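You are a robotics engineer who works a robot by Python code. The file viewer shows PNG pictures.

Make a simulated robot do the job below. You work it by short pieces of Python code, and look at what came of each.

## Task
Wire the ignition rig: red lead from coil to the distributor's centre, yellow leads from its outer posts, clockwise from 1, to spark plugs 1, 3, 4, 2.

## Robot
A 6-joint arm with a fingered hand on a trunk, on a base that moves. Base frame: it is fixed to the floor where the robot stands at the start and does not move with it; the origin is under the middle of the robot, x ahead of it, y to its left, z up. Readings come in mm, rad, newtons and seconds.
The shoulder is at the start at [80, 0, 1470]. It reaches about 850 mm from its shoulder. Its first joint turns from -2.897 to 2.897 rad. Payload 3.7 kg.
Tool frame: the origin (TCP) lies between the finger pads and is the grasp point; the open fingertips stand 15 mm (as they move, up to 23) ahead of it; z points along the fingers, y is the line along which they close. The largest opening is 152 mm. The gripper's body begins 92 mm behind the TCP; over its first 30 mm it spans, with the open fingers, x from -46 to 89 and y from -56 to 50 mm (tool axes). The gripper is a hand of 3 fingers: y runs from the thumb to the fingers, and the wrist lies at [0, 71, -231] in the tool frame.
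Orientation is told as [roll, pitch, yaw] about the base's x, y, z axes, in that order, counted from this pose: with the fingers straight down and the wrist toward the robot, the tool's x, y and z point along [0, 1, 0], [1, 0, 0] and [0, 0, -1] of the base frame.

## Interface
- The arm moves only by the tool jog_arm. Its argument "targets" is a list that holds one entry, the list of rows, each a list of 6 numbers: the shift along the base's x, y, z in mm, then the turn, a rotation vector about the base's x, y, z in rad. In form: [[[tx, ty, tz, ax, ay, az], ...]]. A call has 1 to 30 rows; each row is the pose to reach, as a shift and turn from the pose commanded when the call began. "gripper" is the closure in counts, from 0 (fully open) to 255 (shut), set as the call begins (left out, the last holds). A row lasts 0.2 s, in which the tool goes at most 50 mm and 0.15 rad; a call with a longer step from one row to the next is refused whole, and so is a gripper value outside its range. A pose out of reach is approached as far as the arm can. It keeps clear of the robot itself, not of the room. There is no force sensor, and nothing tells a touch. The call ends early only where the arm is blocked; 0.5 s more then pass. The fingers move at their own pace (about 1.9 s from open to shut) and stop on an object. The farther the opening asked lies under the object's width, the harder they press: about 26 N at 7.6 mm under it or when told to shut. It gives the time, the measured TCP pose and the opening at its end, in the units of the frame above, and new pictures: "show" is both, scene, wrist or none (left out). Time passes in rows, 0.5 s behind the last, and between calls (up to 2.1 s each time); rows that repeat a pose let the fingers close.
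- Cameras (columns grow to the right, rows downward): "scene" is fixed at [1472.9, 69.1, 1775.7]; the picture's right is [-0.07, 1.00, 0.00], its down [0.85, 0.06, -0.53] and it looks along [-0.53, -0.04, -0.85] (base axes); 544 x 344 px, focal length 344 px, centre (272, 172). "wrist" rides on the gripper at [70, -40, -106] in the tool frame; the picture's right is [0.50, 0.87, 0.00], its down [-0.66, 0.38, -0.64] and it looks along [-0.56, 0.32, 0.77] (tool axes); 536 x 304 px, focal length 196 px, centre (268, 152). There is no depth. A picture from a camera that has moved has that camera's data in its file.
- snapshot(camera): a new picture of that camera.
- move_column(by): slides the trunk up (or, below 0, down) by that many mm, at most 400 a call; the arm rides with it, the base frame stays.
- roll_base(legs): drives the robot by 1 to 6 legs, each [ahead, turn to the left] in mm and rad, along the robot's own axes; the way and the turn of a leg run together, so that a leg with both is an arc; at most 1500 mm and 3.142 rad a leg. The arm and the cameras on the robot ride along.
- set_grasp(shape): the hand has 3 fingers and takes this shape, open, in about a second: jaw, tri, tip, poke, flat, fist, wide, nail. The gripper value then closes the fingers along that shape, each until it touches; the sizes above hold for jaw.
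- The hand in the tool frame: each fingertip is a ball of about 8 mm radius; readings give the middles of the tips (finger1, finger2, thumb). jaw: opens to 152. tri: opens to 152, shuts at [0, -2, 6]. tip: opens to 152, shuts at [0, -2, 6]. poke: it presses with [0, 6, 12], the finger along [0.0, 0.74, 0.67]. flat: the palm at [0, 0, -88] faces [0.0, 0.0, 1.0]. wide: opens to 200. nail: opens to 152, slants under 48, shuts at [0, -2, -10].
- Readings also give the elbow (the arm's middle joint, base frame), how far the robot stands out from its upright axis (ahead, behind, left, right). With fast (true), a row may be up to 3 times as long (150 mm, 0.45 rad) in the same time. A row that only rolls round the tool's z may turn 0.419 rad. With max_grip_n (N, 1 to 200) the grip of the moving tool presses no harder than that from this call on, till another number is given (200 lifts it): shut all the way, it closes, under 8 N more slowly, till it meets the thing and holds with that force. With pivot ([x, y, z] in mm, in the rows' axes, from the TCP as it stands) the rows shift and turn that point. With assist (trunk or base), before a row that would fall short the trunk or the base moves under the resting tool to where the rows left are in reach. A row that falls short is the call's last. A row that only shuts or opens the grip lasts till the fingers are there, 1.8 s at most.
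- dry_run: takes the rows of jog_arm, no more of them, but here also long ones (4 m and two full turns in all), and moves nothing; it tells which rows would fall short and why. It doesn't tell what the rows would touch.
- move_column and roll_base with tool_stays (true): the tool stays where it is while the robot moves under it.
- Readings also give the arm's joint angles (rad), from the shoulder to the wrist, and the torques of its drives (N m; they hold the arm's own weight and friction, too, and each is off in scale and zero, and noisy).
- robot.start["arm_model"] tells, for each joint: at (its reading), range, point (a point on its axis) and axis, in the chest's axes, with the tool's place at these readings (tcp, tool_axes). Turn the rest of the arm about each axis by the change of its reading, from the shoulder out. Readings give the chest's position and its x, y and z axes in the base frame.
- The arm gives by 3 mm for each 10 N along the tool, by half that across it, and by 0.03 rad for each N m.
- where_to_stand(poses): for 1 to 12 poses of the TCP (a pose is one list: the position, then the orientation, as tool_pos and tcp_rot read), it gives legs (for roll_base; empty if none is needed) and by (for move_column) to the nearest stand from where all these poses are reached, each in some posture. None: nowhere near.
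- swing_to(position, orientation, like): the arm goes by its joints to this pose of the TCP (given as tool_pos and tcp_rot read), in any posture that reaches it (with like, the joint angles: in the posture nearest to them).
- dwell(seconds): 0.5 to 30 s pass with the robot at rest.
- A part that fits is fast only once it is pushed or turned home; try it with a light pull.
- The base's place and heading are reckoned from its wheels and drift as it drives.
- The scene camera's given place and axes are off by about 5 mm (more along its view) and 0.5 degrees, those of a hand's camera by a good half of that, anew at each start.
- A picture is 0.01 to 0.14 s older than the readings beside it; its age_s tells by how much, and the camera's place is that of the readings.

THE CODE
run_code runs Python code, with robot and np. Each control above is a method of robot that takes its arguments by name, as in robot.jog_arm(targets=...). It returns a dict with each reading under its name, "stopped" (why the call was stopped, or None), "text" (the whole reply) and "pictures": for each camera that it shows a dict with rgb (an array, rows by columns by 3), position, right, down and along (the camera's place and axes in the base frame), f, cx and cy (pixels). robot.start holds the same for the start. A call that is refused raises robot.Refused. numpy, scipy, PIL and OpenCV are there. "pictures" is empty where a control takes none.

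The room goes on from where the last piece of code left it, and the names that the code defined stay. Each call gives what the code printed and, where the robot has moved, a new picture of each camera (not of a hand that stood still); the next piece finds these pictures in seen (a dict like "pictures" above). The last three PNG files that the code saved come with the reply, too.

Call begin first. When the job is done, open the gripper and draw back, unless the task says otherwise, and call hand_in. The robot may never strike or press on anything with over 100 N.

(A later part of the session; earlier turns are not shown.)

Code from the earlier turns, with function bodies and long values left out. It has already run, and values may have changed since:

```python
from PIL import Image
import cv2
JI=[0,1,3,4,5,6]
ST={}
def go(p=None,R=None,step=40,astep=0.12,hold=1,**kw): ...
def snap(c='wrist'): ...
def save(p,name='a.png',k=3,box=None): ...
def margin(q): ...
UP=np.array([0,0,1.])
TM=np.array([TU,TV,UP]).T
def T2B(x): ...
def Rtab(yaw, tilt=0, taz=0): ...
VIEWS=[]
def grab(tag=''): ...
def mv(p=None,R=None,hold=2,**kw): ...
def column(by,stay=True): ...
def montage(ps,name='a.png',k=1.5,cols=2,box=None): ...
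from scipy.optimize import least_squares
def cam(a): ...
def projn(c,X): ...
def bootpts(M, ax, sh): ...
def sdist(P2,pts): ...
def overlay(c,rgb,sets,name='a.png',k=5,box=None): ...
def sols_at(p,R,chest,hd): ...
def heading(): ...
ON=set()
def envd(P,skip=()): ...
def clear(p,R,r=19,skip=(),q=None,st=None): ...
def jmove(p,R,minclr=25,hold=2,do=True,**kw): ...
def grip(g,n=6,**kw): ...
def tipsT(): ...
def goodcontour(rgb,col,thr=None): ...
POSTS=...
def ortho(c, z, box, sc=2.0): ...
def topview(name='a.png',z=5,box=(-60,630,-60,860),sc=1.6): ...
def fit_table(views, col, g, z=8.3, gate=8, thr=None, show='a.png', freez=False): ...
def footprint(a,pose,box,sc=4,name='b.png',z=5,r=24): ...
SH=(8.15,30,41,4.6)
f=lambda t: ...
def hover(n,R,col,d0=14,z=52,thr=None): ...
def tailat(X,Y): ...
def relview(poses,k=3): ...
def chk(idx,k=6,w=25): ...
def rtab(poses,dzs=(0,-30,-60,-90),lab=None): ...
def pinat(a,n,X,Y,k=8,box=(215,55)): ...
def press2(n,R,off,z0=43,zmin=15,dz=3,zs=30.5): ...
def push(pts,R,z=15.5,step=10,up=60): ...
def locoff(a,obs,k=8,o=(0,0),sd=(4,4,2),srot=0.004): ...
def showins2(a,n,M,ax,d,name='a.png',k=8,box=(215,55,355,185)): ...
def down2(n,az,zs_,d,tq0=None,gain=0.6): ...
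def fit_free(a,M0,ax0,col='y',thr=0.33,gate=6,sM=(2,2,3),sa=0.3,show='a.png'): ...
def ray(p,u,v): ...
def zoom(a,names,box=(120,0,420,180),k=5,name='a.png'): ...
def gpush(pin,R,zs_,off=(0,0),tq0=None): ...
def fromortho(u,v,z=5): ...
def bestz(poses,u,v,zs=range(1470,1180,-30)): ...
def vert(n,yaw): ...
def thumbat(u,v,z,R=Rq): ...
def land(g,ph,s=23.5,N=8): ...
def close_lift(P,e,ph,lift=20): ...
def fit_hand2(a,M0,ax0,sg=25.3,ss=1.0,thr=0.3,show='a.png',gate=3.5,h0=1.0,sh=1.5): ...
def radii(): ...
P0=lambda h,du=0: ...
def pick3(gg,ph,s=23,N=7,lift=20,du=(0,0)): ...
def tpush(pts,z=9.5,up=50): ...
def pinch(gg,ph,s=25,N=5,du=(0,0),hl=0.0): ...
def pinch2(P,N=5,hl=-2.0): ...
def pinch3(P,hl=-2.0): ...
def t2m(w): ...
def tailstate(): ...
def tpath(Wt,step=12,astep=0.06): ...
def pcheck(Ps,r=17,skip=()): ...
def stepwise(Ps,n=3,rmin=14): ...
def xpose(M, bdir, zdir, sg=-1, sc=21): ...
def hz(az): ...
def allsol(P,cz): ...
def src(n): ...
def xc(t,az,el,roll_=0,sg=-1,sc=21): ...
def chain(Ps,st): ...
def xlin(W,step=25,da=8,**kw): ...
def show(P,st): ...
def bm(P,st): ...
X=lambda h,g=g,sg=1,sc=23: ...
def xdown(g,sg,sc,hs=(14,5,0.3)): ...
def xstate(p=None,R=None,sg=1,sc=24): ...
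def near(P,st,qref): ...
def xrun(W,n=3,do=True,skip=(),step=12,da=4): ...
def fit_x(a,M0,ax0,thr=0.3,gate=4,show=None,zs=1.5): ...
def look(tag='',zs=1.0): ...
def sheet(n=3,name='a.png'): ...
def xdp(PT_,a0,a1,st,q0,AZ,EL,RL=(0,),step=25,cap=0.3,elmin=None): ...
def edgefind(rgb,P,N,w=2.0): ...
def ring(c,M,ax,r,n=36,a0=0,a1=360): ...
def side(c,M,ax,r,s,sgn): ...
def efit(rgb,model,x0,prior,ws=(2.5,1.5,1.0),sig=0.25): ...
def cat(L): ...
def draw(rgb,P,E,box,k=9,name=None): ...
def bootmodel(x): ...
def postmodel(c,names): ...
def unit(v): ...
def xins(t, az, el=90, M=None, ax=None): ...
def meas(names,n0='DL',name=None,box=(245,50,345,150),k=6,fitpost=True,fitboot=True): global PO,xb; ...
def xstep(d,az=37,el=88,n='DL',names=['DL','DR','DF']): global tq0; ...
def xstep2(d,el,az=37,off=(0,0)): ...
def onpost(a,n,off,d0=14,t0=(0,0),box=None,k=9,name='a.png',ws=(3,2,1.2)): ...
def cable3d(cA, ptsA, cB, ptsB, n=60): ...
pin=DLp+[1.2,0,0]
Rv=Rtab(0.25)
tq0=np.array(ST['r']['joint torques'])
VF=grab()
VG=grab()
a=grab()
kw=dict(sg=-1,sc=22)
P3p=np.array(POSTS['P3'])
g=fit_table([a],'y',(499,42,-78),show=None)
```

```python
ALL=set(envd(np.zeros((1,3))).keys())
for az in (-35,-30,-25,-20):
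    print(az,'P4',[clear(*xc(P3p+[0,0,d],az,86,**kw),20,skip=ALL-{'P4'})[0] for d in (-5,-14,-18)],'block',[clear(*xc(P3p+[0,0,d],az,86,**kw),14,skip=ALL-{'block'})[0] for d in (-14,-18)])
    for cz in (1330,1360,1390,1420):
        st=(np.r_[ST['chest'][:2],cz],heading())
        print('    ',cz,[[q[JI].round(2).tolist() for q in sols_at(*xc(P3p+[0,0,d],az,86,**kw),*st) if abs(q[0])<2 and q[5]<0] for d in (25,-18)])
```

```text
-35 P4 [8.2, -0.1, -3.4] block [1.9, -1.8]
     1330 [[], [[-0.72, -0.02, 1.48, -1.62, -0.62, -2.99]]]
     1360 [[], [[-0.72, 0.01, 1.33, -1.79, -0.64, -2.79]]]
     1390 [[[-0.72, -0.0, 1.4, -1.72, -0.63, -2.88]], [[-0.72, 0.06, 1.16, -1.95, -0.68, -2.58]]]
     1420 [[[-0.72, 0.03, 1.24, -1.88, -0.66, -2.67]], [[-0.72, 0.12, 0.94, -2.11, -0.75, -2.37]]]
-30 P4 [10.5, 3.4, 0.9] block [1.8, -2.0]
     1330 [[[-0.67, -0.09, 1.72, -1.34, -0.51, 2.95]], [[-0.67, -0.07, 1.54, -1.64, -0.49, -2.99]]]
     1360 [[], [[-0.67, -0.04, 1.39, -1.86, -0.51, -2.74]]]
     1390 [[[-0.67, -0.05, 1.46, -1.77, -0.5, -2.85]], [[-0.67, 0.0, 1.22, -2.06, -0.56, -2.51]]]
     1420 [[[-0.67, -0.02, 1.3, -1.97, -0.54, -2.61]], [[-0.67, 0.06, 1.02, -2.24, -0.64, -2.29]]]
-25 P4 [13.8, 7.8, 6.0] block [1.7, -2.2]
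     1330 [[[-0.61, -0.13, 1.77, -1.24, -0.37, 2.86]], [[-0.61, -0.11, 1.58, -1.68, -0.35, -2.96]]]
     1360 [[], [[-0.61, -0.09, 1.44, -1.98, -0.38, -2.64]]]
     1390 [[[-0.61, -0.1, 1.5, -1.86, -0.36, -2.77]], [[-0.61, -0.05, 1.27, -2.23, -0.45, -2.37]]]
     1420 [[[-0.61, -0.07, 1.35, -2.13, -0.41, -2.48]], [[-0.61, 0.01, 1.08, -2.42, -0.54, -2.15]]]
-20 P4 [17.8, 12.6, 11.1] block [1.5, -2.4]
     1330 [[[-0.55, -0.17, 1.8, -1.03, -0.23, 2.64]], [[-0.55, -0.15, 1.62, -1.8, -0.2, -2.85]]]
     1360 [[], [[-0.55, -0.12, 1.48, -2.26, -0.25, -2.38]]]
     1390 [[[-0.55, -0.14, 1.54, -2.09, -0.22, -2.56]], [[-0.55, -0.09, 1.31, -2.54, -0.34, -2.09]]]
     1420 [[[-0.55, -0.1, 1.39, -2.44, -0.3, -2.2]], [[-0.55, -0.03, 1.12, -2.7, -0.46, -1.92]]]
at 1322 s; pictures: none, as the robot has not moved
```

```python
column(1415-ST['chest'][2]);st=(ST['chest'],heading())
q0=near(xc([g[0],g[1],8.3],g[2],0,**kw),st,ST['q'])[1]
W3=xdp([[g[0],g[1],8.3],[497,60,70],[470,120,125],[420,190,130],P3p+[3,-2,30]],(g[2],0,0),(-28,86,0),st,q0,np.arange(-78,-20,7),np.arange(0,91,10),(0,))
mv(*xc([g[0],g[1],8.3+70],g[2],0,**kw),gripper=184,hold=1)
mv(*xc([g[0],g[1],8.3+30],g[2],0,**kw),hold=4,step=15)
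a=grab();g=fit_table([a],'y',g,show='a.png');footprint(a,xc([g[0],g[1],8.3],g[2],0,**kw),(430,560,0,140),6,r=30)
```

```text
cost 4.8 min margin 0.27
[[498.28, 50.38, 28.87, -78.0, 10.0, 0.0, 0.49], [497.64, 55.19, 49.43, -78.0, 20.0, 0.0, 0.46], [497.0, 60.0, 70.0, -78.0, 30.0, 0.0, 0.43], [490.25, 75.0, 83.75, -78.0, 40.0, 0.0, 0.4], [483.5, 90.0, 97.5, -78.0, 50.0, 0.0, 0.39], [476.75, 105.0, 111.25, -78.0, 60.0, 0.0, 0.4], [470.0, 120.0, 125.0, -71.0, 70.0, 0.0, 0.3], [457.5, 137.5, 126.25, -64.0, 80.0, 0.0, 0.29], [445.0, 155.0, 127.5, -57.0, 90.0, 0.0, 0.34], [432.5, 172.5, 128.75, -57.0, 90.0, 0.0, 0.3], [420.0, 190.0, 130.0, -57.0, 90.0, 0.0, 0.28], [405.05, 200.55, 122.0, -43.0, 90.0, 0.0, 0.27], [390.1, 211.1, 114.0, -28.0, 86.0, 0.0, 0.34]]
boot at [502.53  45.31] z 8.3 az -69.0 n [124] rms 0.32
at 1327 s; pictures: scene, wrist, a.png, b.png
```

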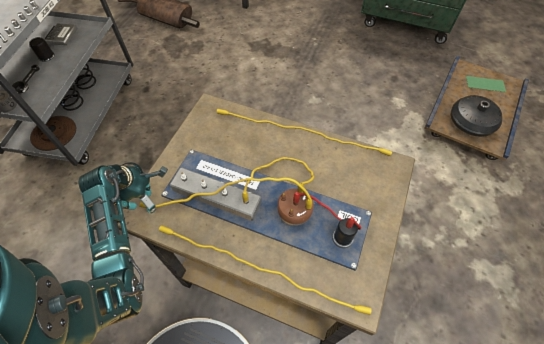

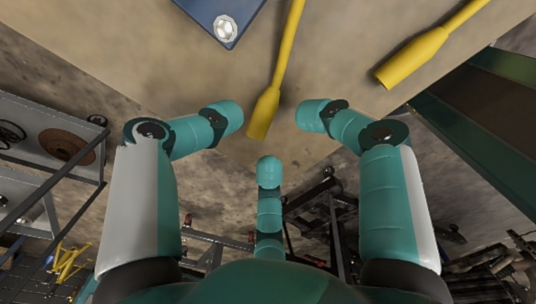

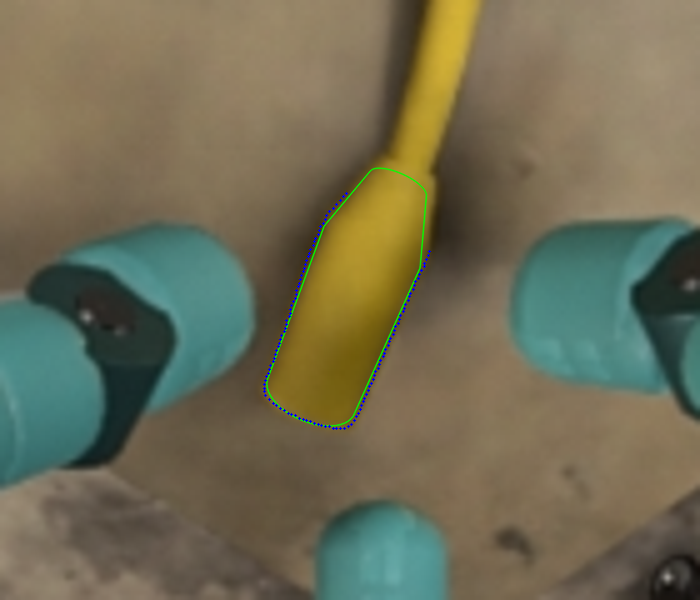

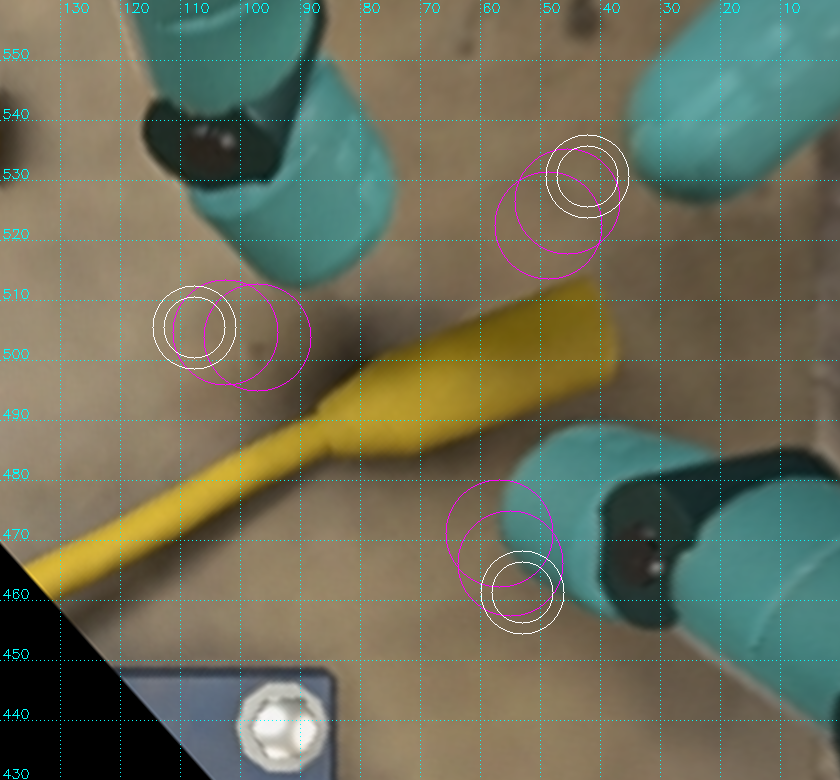

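```python
mv(*xc([g[0],g[1],8.3+20],g[2],0,**kw),hold=4,step=8)
a=grab();g1=fit_table([a],'y',g,show=None,freez=True)
go(hold=5);a=grab();g=fit_table([a],'y',g1,show='a.png',freez=True);print((ST['p']-ST['cp'])@TM)
```

```text
boot at [500.66  49.65] z 15.2 az -66.2 n [134] rms 0.41
boot at [500.74  49.6 ] z 14.9 az -66.3 n [134] rms 0.42
[ 0.45  0.28 -0.29]
at 1329 s; pictures: scene, wrist, a.png
```

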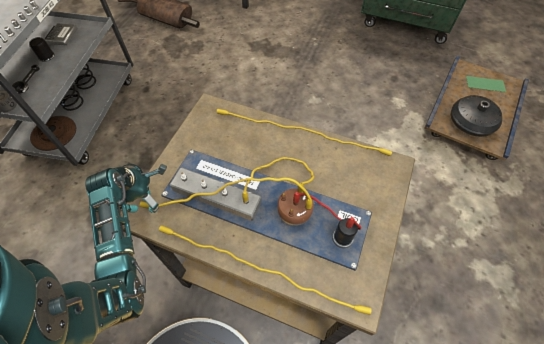

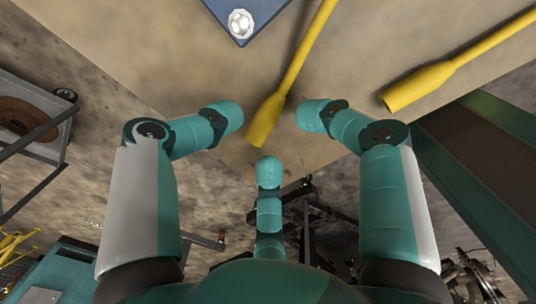

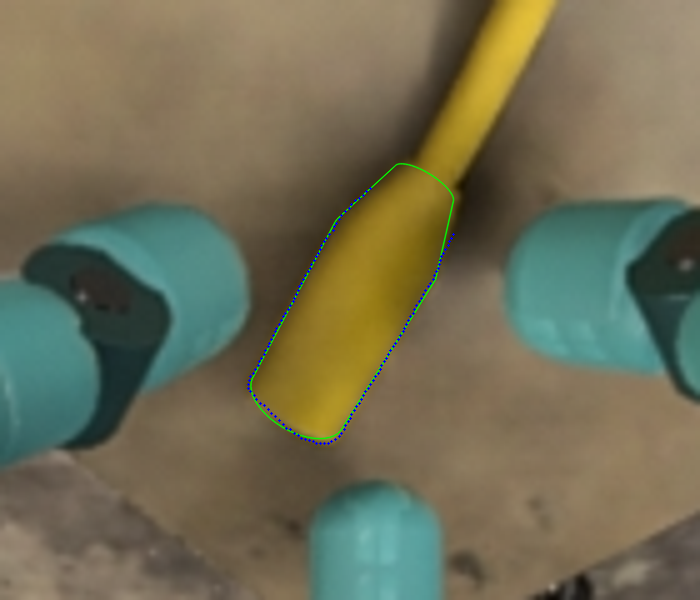

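```python
def fit3d(views,M0,az0,el0=0,sM=(5,5,5),sa=(20,20),ws=(4,2.5,1.5,1.0),name='a.png',offs=None):
    cs=[cam(v) for v in views];x=np.array([*M0,az0,el0],float);x0=x.copy();offs=offs or [np.zeros(3)]*len(cs)
    def un(x,o):
        e=np.radians(x[4]);return T2B(x[:3]+o),TM@(-hz(x[3])*np.cos(e)+np.array([0,0,np.sin(e)]))
    PT_=[goodcontour(c['rgb'],'y',None) for c in cs]
    for gt in (8,5,3,2,1.5):
        sel=[]
        for c,pts,o in zip(cs,PT_,offs):
            M,ax=un(x,o);d=sdist(projn(c,bootpts(M,ax,SH)),pts);t=projn(c,[M+ax*20,M+ax*40]);e=unit(t[1]-t[0]);sel.append(pts[(abs(d)<gt)&((pts-t[1])@e<0)])
        f=lambda x:np.r_[np.concatenate([sdist(projn(c,bootpts(*un(x,o),SH)),p)/0.4*np.sqrt(20/max(20,len(p))) for c,p,o in zip(cs,sel,offs)]),(x-x0)/np.r_[sM,sa]]
        r=least_squares(f,x,loss='soft_l1',f_scale=1.5);x=r.x
    print('mouth',x[:3].round(1),'az %.1f el %.1f'%tuple(x[3:]),'sd',np.sqrt(np.diag(np.linalg.inv(r.jac.T@r.jac))).round(1));L=[]
    for c,p,o in zip(cs,sel,offs):
        M,ax=un(x,o);b=projn(c,M+ax*20)[0].astype(int);box=(b[0]-50,b[1]-50,b[0]+50,b[1]+50)
        im=overlay(c,c['rgb'],[(bootpts(M,ax,SH),(0,255,0),True)],None,6,box)
        for q in p: cv2.circle(im,tuple(((q-box[:2])*6).astype(int)),1,(0,0,255),-1)
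        L.append(im)
    if name:Image.fromarray(np.hstack(L)).save(name)
    return x
fit3d([VIEWS[-4],VIEWS[-3],VIEWS[-1]],(501,46,8.3),-72,5)
fit3d([VIEWS[-1]],(501,46,8.3),-72,5,sM=(5,5,0.5),name='b.png')
print('y4');fit3d([VIEWS[-1]],(540,138,8.3),-90,0,name=None);fit3d([VIEWS[-4],VIEWS[-3],VIEWS[-1]],(540,138,8.3),-90,0,name=None)
zoom(VIEWS[-1],['sFR'],box=(200,0,300,70),k=8,name='c.png')
```

```text
mouth [500.3  48.3  16.2] az -72.5 el -17.3 sd [0.2 0.2 0.5 0.3 1.2]
mouth [501.3  48.5  14. ] az -68.6 el -6.3 sd [0.4 0.5 1.1 1.2 4.2]
y4
mouth [539.9 142.6  10.2] az -92.2 el -3.3 sd [1.  0.3 1.3 1.6 2.1]
mouth [541.6 141.9   7.9] az -89.5 el -0.3 sd [0.2 0.1 0.3 0.4 0.6]
Traceback (most recent call last):
  File "code262", line 23, in <module>
    zoom(VIEWS[-1],['sFR'],box=(200,0,300,70),k=8,name='c.png')
    ~~~~^^^^^^^^^^^^^^^^^^^^^^^^^^^^^^^^^^^^^^^^^^^^^^^^^^^^^^^
  File "code153", line 10, in zoom
    x=(projn(c,T2B(LM[n]))[0]-box[:2])*k;cv2.circle(im,(int(x[0]),int(x[1])),2,(0,255,0),-1);print(n,x.round())
                   ~~^^^
KeyError: 'sFR'
at 1329 s; pictures: a.png, b.png
```

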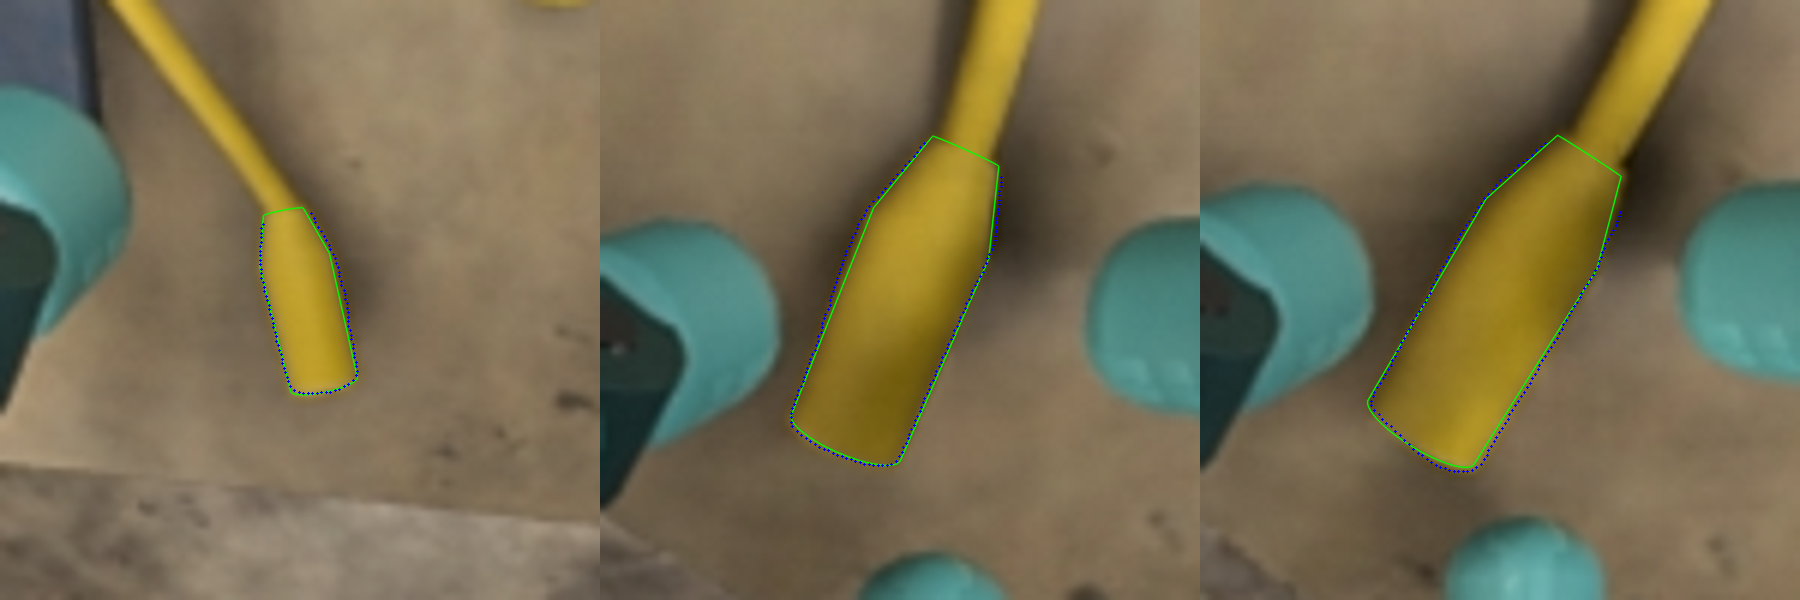

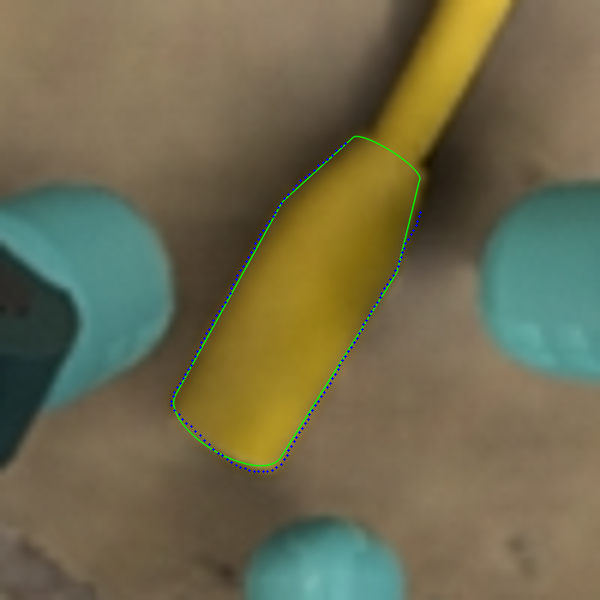

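```python
kw=dict(sg=-1,sc=21);MX,AXX=np.array([-21,-5.5,5.5]),np.array([1.,0,0])
def xland(M,az,el,hs=(14,5,0),**k):
    cor=np.zeros(3)
    for h in hs:
        p,R=xc(np.array(M)+[0,0,h],az,el,**kw)
        mv(p+cor,R,hold=3,step=5,astep=0.08,**k);e=p-ST['p']
        print('h',h,'err',(e@TM).round(1),'tips z',tipsT()[:,2].round(1),radii())
        if h>2:cor+=0.6*e*np.array([1,1,0.5])
xland((500.8,48.3,14.3),-71,-13,gripper=196)
ims=[];look('open')
for F in (2.5,4.5):
    go(gripper=255,max_grip_n=F,hold=3);look(F);print(tipsT()[:,2].round(1))
sheet()
```

```text
h 14 err [-0.8 -0.9  1. ] tips z [17.2 27.9 22.6] [25.3 24.2 25.8]
h 5 err [ 1.6 -0.5  1.6] tips z [ 7.6 18.3 13. ] [25.3 24.2 25.8]
h 0 err [ 1.1  0.9 -3. ] tips z [ 8.8 17.9 12.6] [24.5 24.2 25.8]
open [[21.1, 12.5, 4.6], [-20.7, 12.6, 4.7], [-0.3, -25.8, 5.5]] M [-17.51  -4.98   2.96] ax [ 1.   -0.02 -0.04] dist [18.61 17.58 20.68] s [38.11 -3.65 17.55] dz [3.15 1.59 3.23] n 128
2.5 [[16.0, 8.2, 5.2], [-16.4, 8.6, 5.2], [-0.2, -20.8, 6.2]] M [-16.02  -8.16   0.99] ax [ 0.99  0.01 -0.14] dist [18.26 17.27 14.76] s [31.26 -0.81 14.81] dz [8.62 4.09 7.3 ] n 75
[ 7.4 14.6 10. ]
4.5 [[14.9, 9.1, 5.9], [-16.4, 8.6, 5.2], [0.1, -19.2, 6.9]] M [-15.96  -8.31   0.31] ax [ 0.99  0.03 -0.1 ] dist [18.64 17.6  13.93] s [30.65 -0.44 15.03] dz [8.57 4.84 8.05] n 72
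[ 6.8 14.5  9.1]
at 1336 s; pictures: scene, wrist, a.png
```

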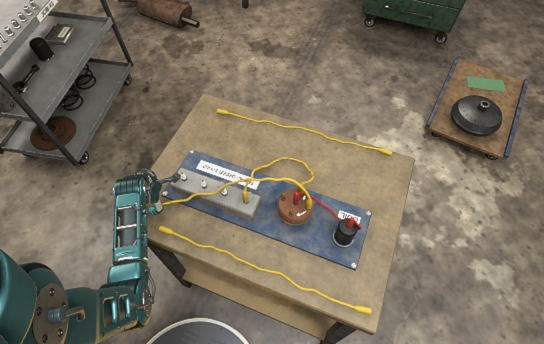

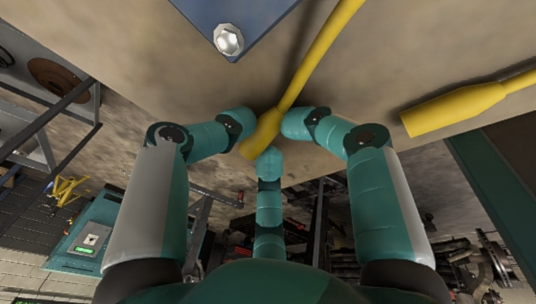

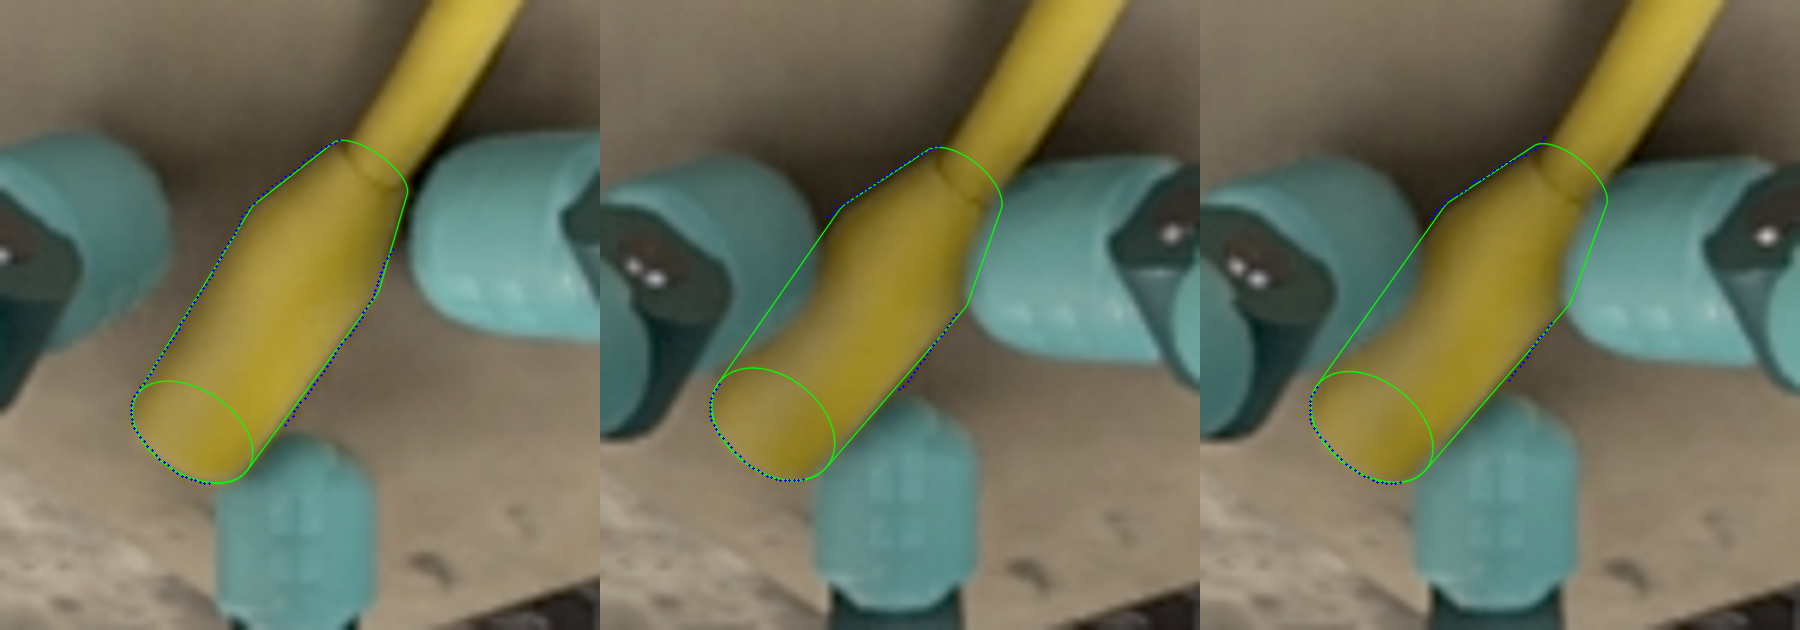

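```python
ims=[];MX=np.array([-19.5,-7,5.5])
mv(ST['cp']+UP*9,hold=1,step=3);look('up',0.3)
for F in (7,9.5,12):
    go(gripper=255,max_grip_n=F,hold=3);look(F,0.3)
sheet(2)
```

```text
up [[15.6, 8.4, 5.4], [-16.4, 8.6, 5.2], [0.1, -19.2, 6.9]] M [-20.18  -6.75   4.99] ax [1.   0.06 0.01] dist [12.93 15.09 13.77] s [36.64  4.71 19.49] dz [0.05 0.16 1.72] n 74
7 [[14.9, 9.3, 4.6], [-14.4, 9.3, 4.8], [0.1, -19.2, 6.9]] M [-20.45  -6.8    4.67] ax [1.   0.06 0.02] dist [13.85 15.69 13.8 ] s [36.29  7.06 19.76] dz [-0.7   0.    1.88] n 71
9.5 [[15.7, 7.5, 4.8], [-15.6, 7.5, 4.4], [0.1, -19.2, 6.9]] M [-20.37  -7.16   4.96] ax [ 1.    0.06 -0.01] dist [12.32 14.34 13.49] s [36.94  5.71 19.65] dz [ 0.09 -0.52  2.08] n 68
12 [[13.9, 7.4, 3.7], [-12.7, 8.2, 3.7], [0.1, -19.2, 6.9]] M [-20.9   -7.68   5.27] ax [ 1.    0.08 -0.01] dist [12.37 15.26 13.26] s [35.89  9.44 20.02] dz [-1.1  -1.45  1.89] n 67
at 1341 s; pictures: scene, wrist, a.png
```

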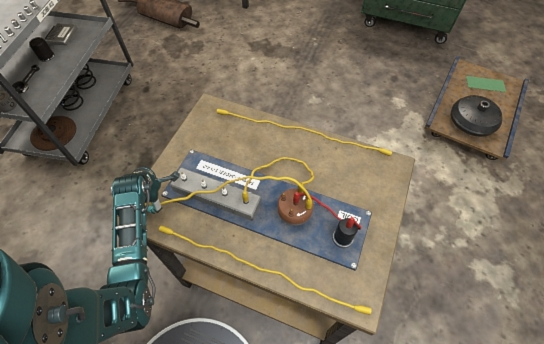

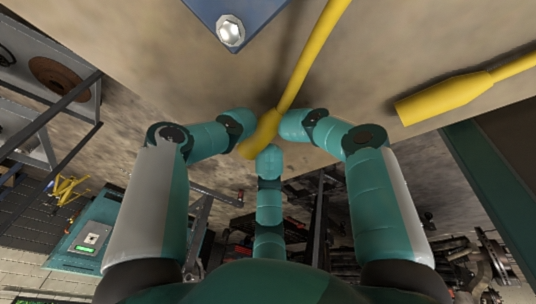

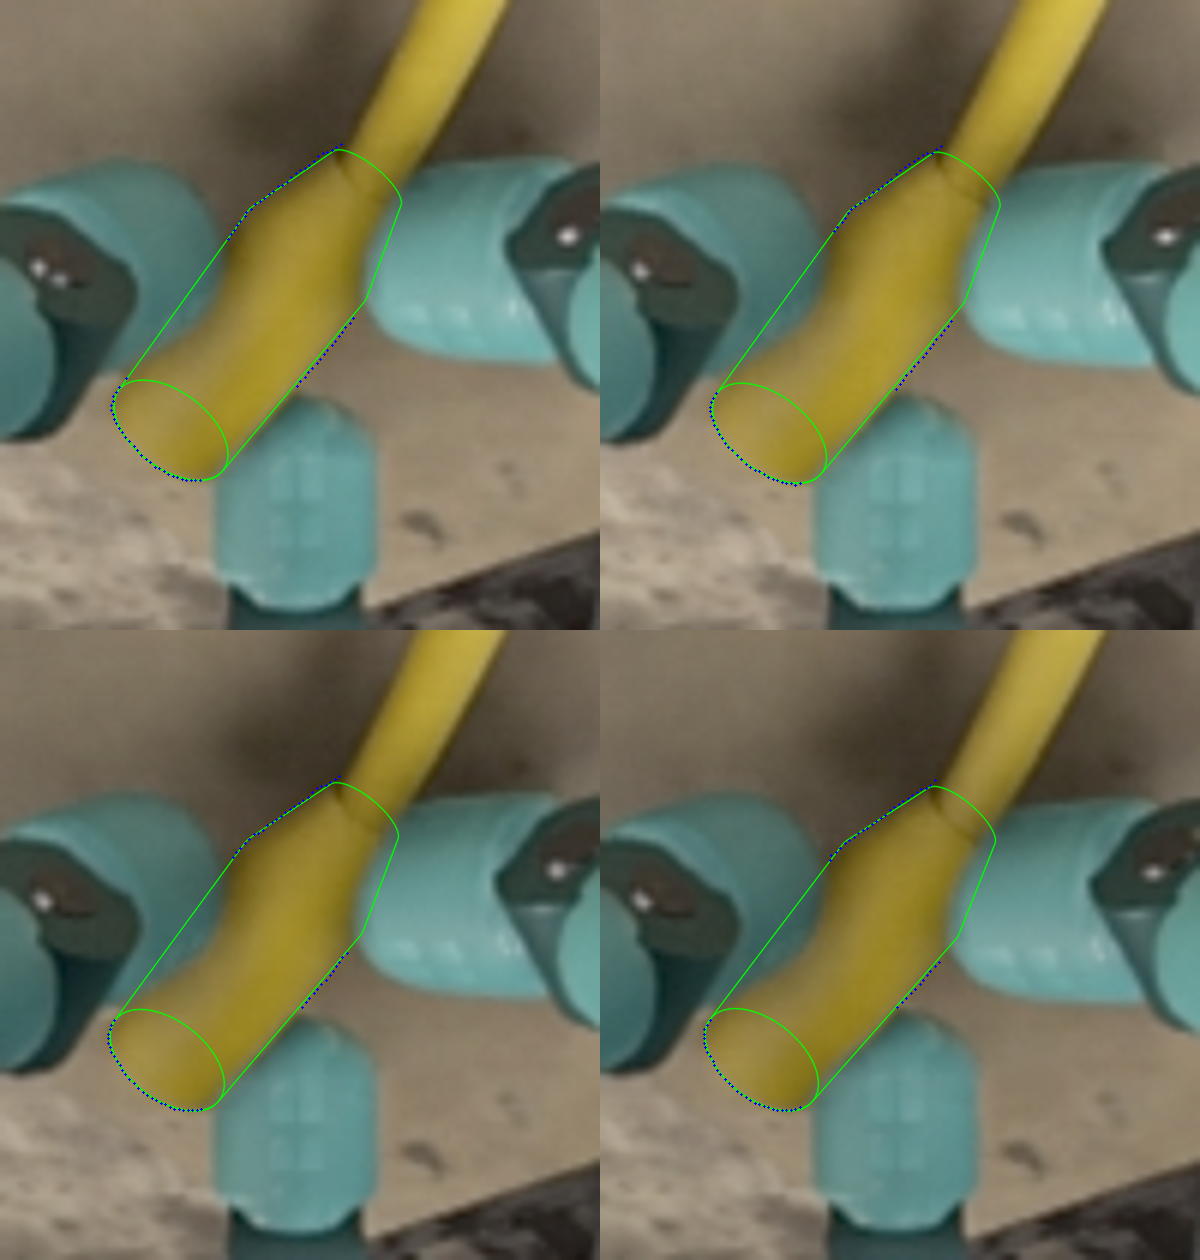

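```python
L=xrun([[500,50,45,-74,5],[497,60,72,-76,30],[484,90,98,-76,50],[472,118,125,-71,70]],n=5)
montage(L[-6:],'a.png',3.5,3,(190,70,340,230));save(snap('scene'),'b.png',5,(80,110,400,320))
```

```text
ok; min margin 0.23 end [-1.05  0.54  0.    0.8  -1.32 -1.5  -2.69]
clear (12.8, 'table')
[500.  50.  45. -74.   5.] [15.7 16.3 19.2] [3.7 5.  6.9]
[498.  57.  64. -75.  23.] [16.  16.3 19.2] [5.3 5.  6.9]
[489.  78.  88. -76.  42.] [16.  16.3 19.2] [5.3 5.  6.9]
[478. 104. 112. -74.  60.] [16.5 16.8 19.2] [3.7 5.2 6.9]
[472. 118. 125. -71.  70.] [16.5 16.8 19.5] [3.7 5.2 5.2]
at 1349 s; pictures: scene, wrist, a.png, b.png
```

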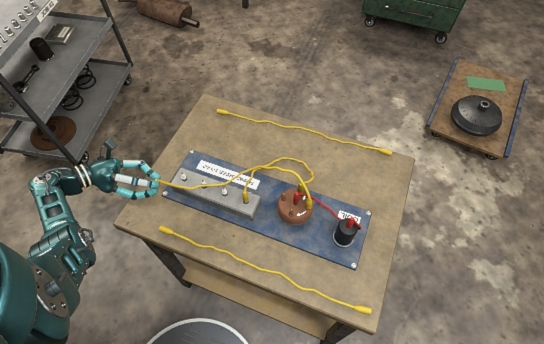

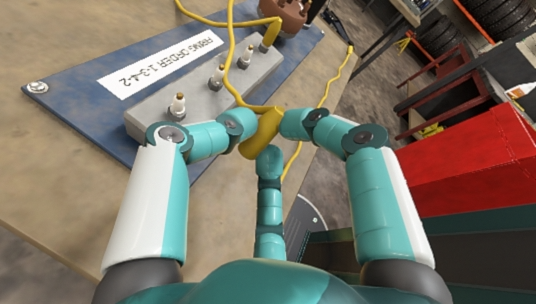

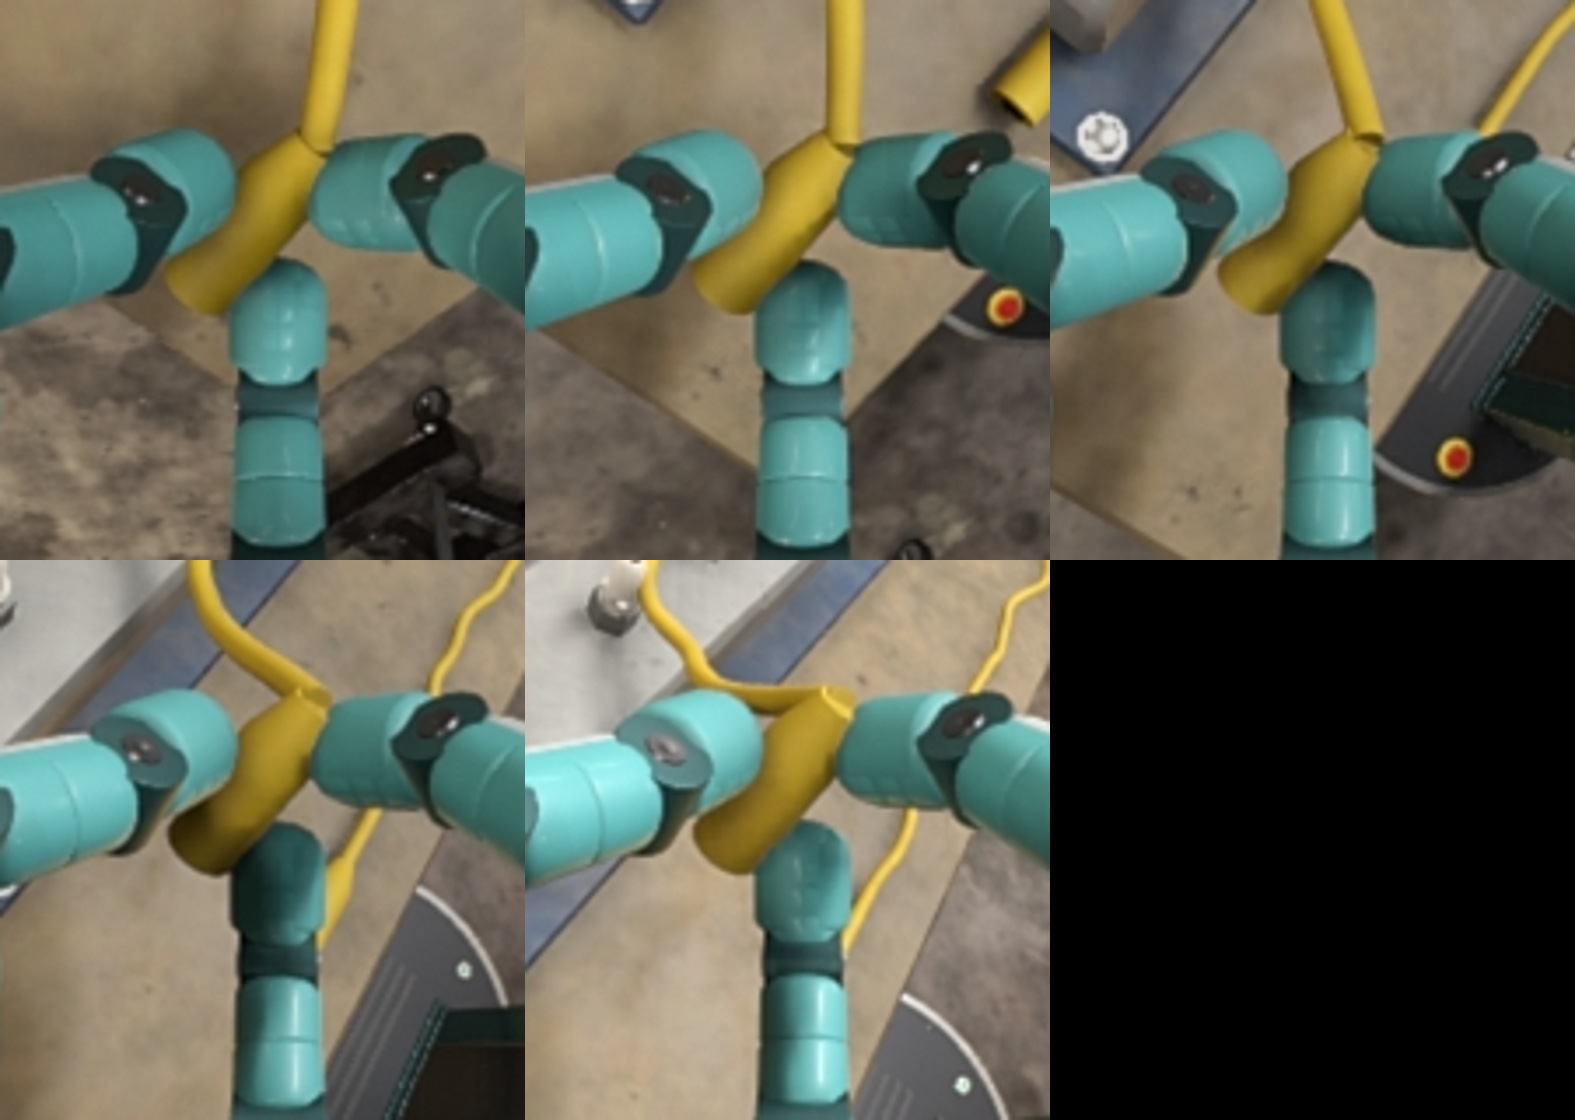

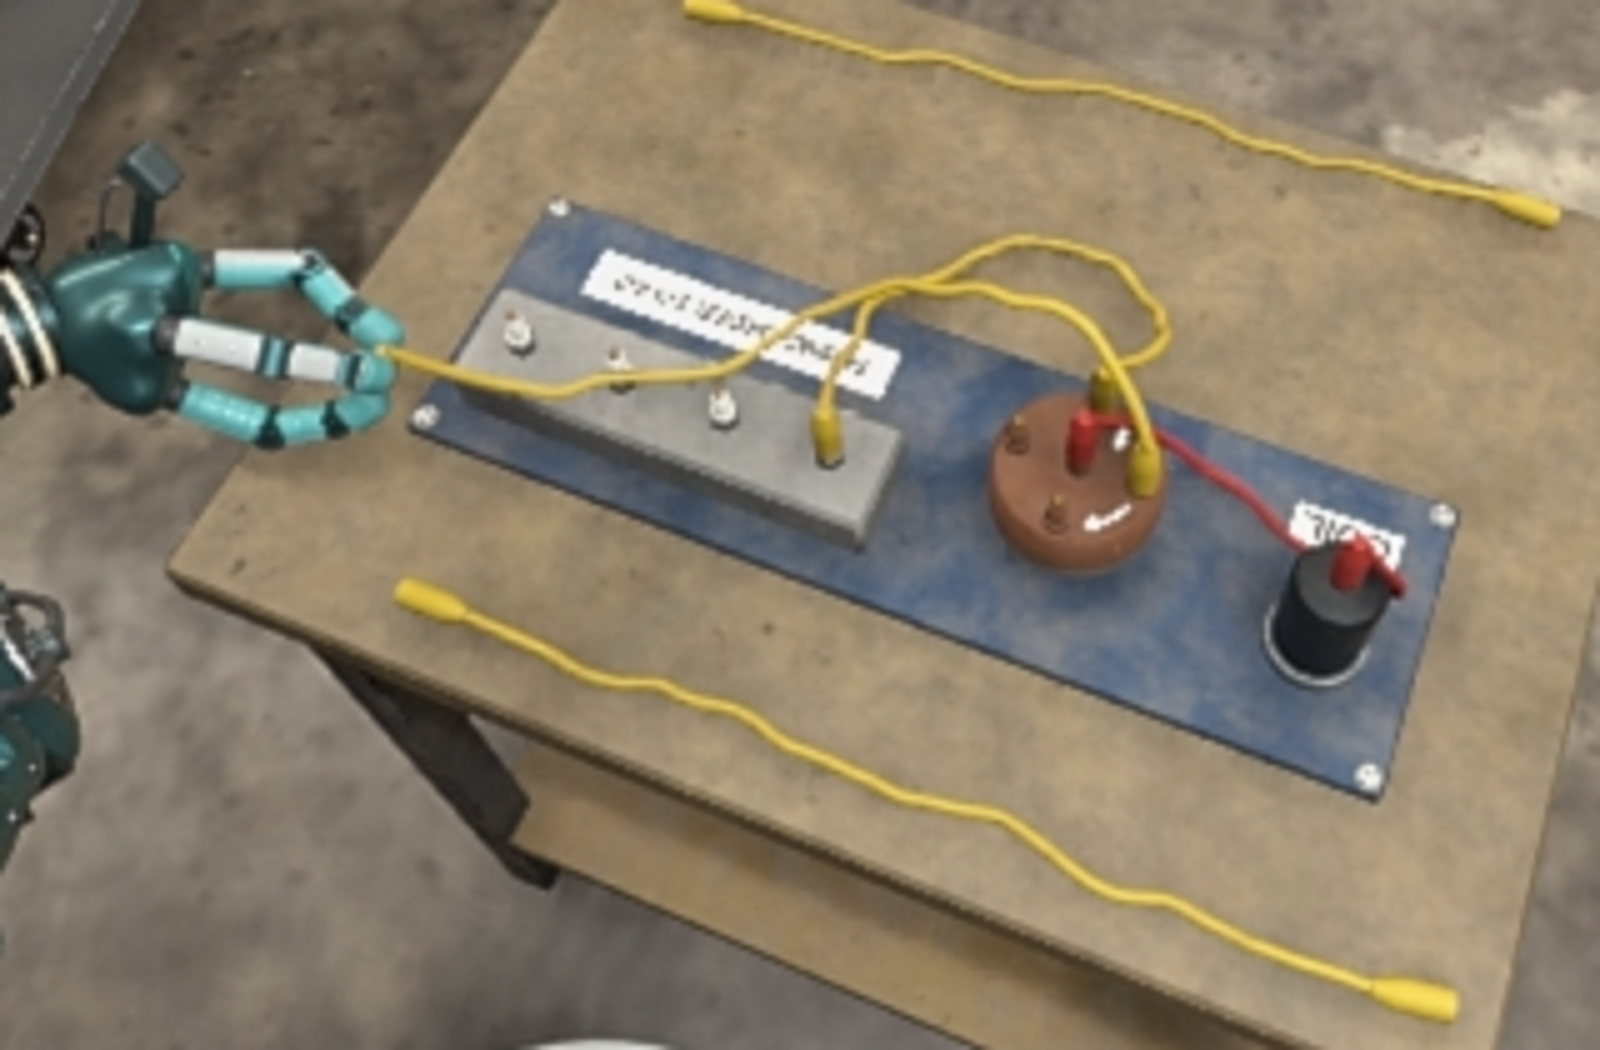

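```python
L=xrun([[495,160,115,-66,80],[500,215,108,-58,88]],n=6)
if L:montage(L[-3:],'a.png',2,3,(140,0,400,230));save(snap('scene'),'b.png',5,(80,110,400,320))
```

```text
ok; min margin 0.24 end [-1.07  0.13  0.    1.08 -1.61 -1.38 -2.76]
clear (75.0, 'table')
[496. 171. 114. -64.  82.] [16.5 16.8 19.2] [3.7 4.3 6.4]
[500. 215. 108. -58.  88.] [16.5 15.8 19.2] [3.7 5.  6.4]
at 1352 s; pictures: scene, wrist, a.png, b.png
```

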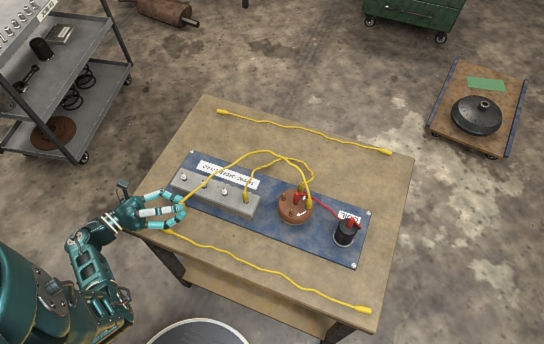

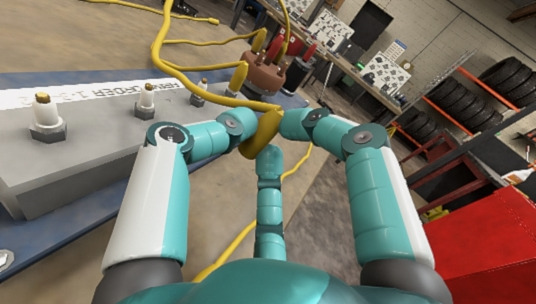

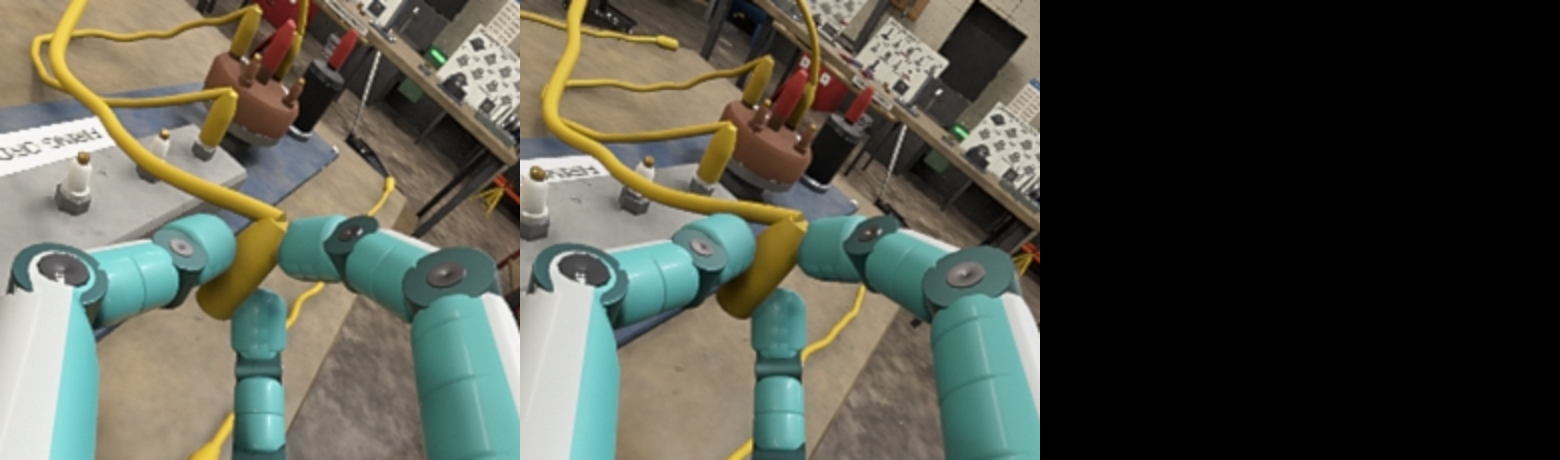

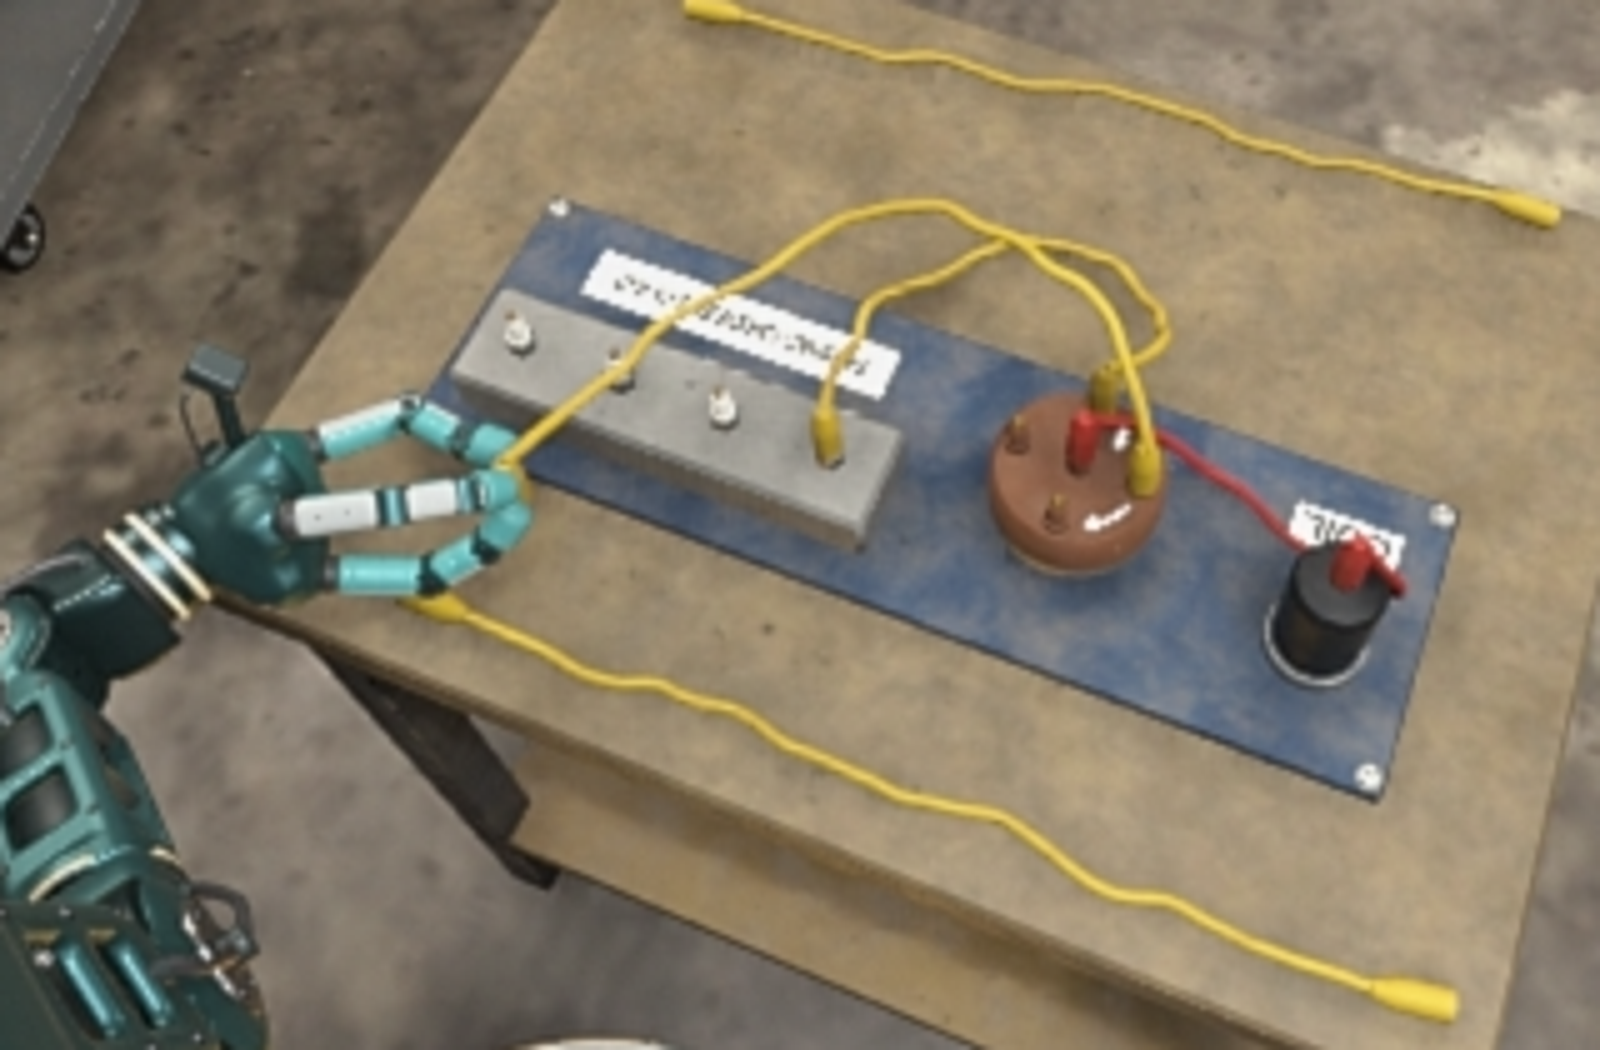

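```python
L=xrun([[450,215,112,-45,88],[*(P3p+[14,-7,24]),-29,86]],n=6);go(hold=2)
a=grab();zoom(a,['P3','P2','P4'],box=(120,40,340,260),k=6);save(snap('scene'),'b.png',5,(80,110,400,320));print(ST['q'])
```

```text
ok; min margin 0.23 end [-0.72 -0.05  0.    1.33 -1.95 -0.56 -2.63]
clear (23.1, 'P3')
[440. 213. 111. -42.  88.] [16.5 16.5 17.5] [3.7 4.3 5.1]
[401. 206. 108. -29.  86.] [16.5 16.5 17.5] [3.7 4.3 5.1]
P3 [716. 689.]
P2 [1039.  687.]
P4 [176. 692.]
[-0.71 -0.05  0.    1.32 -1.96 -0.56 -2.62]
at 1357 s; pictures: scene, wrist, a.png, b.png
```

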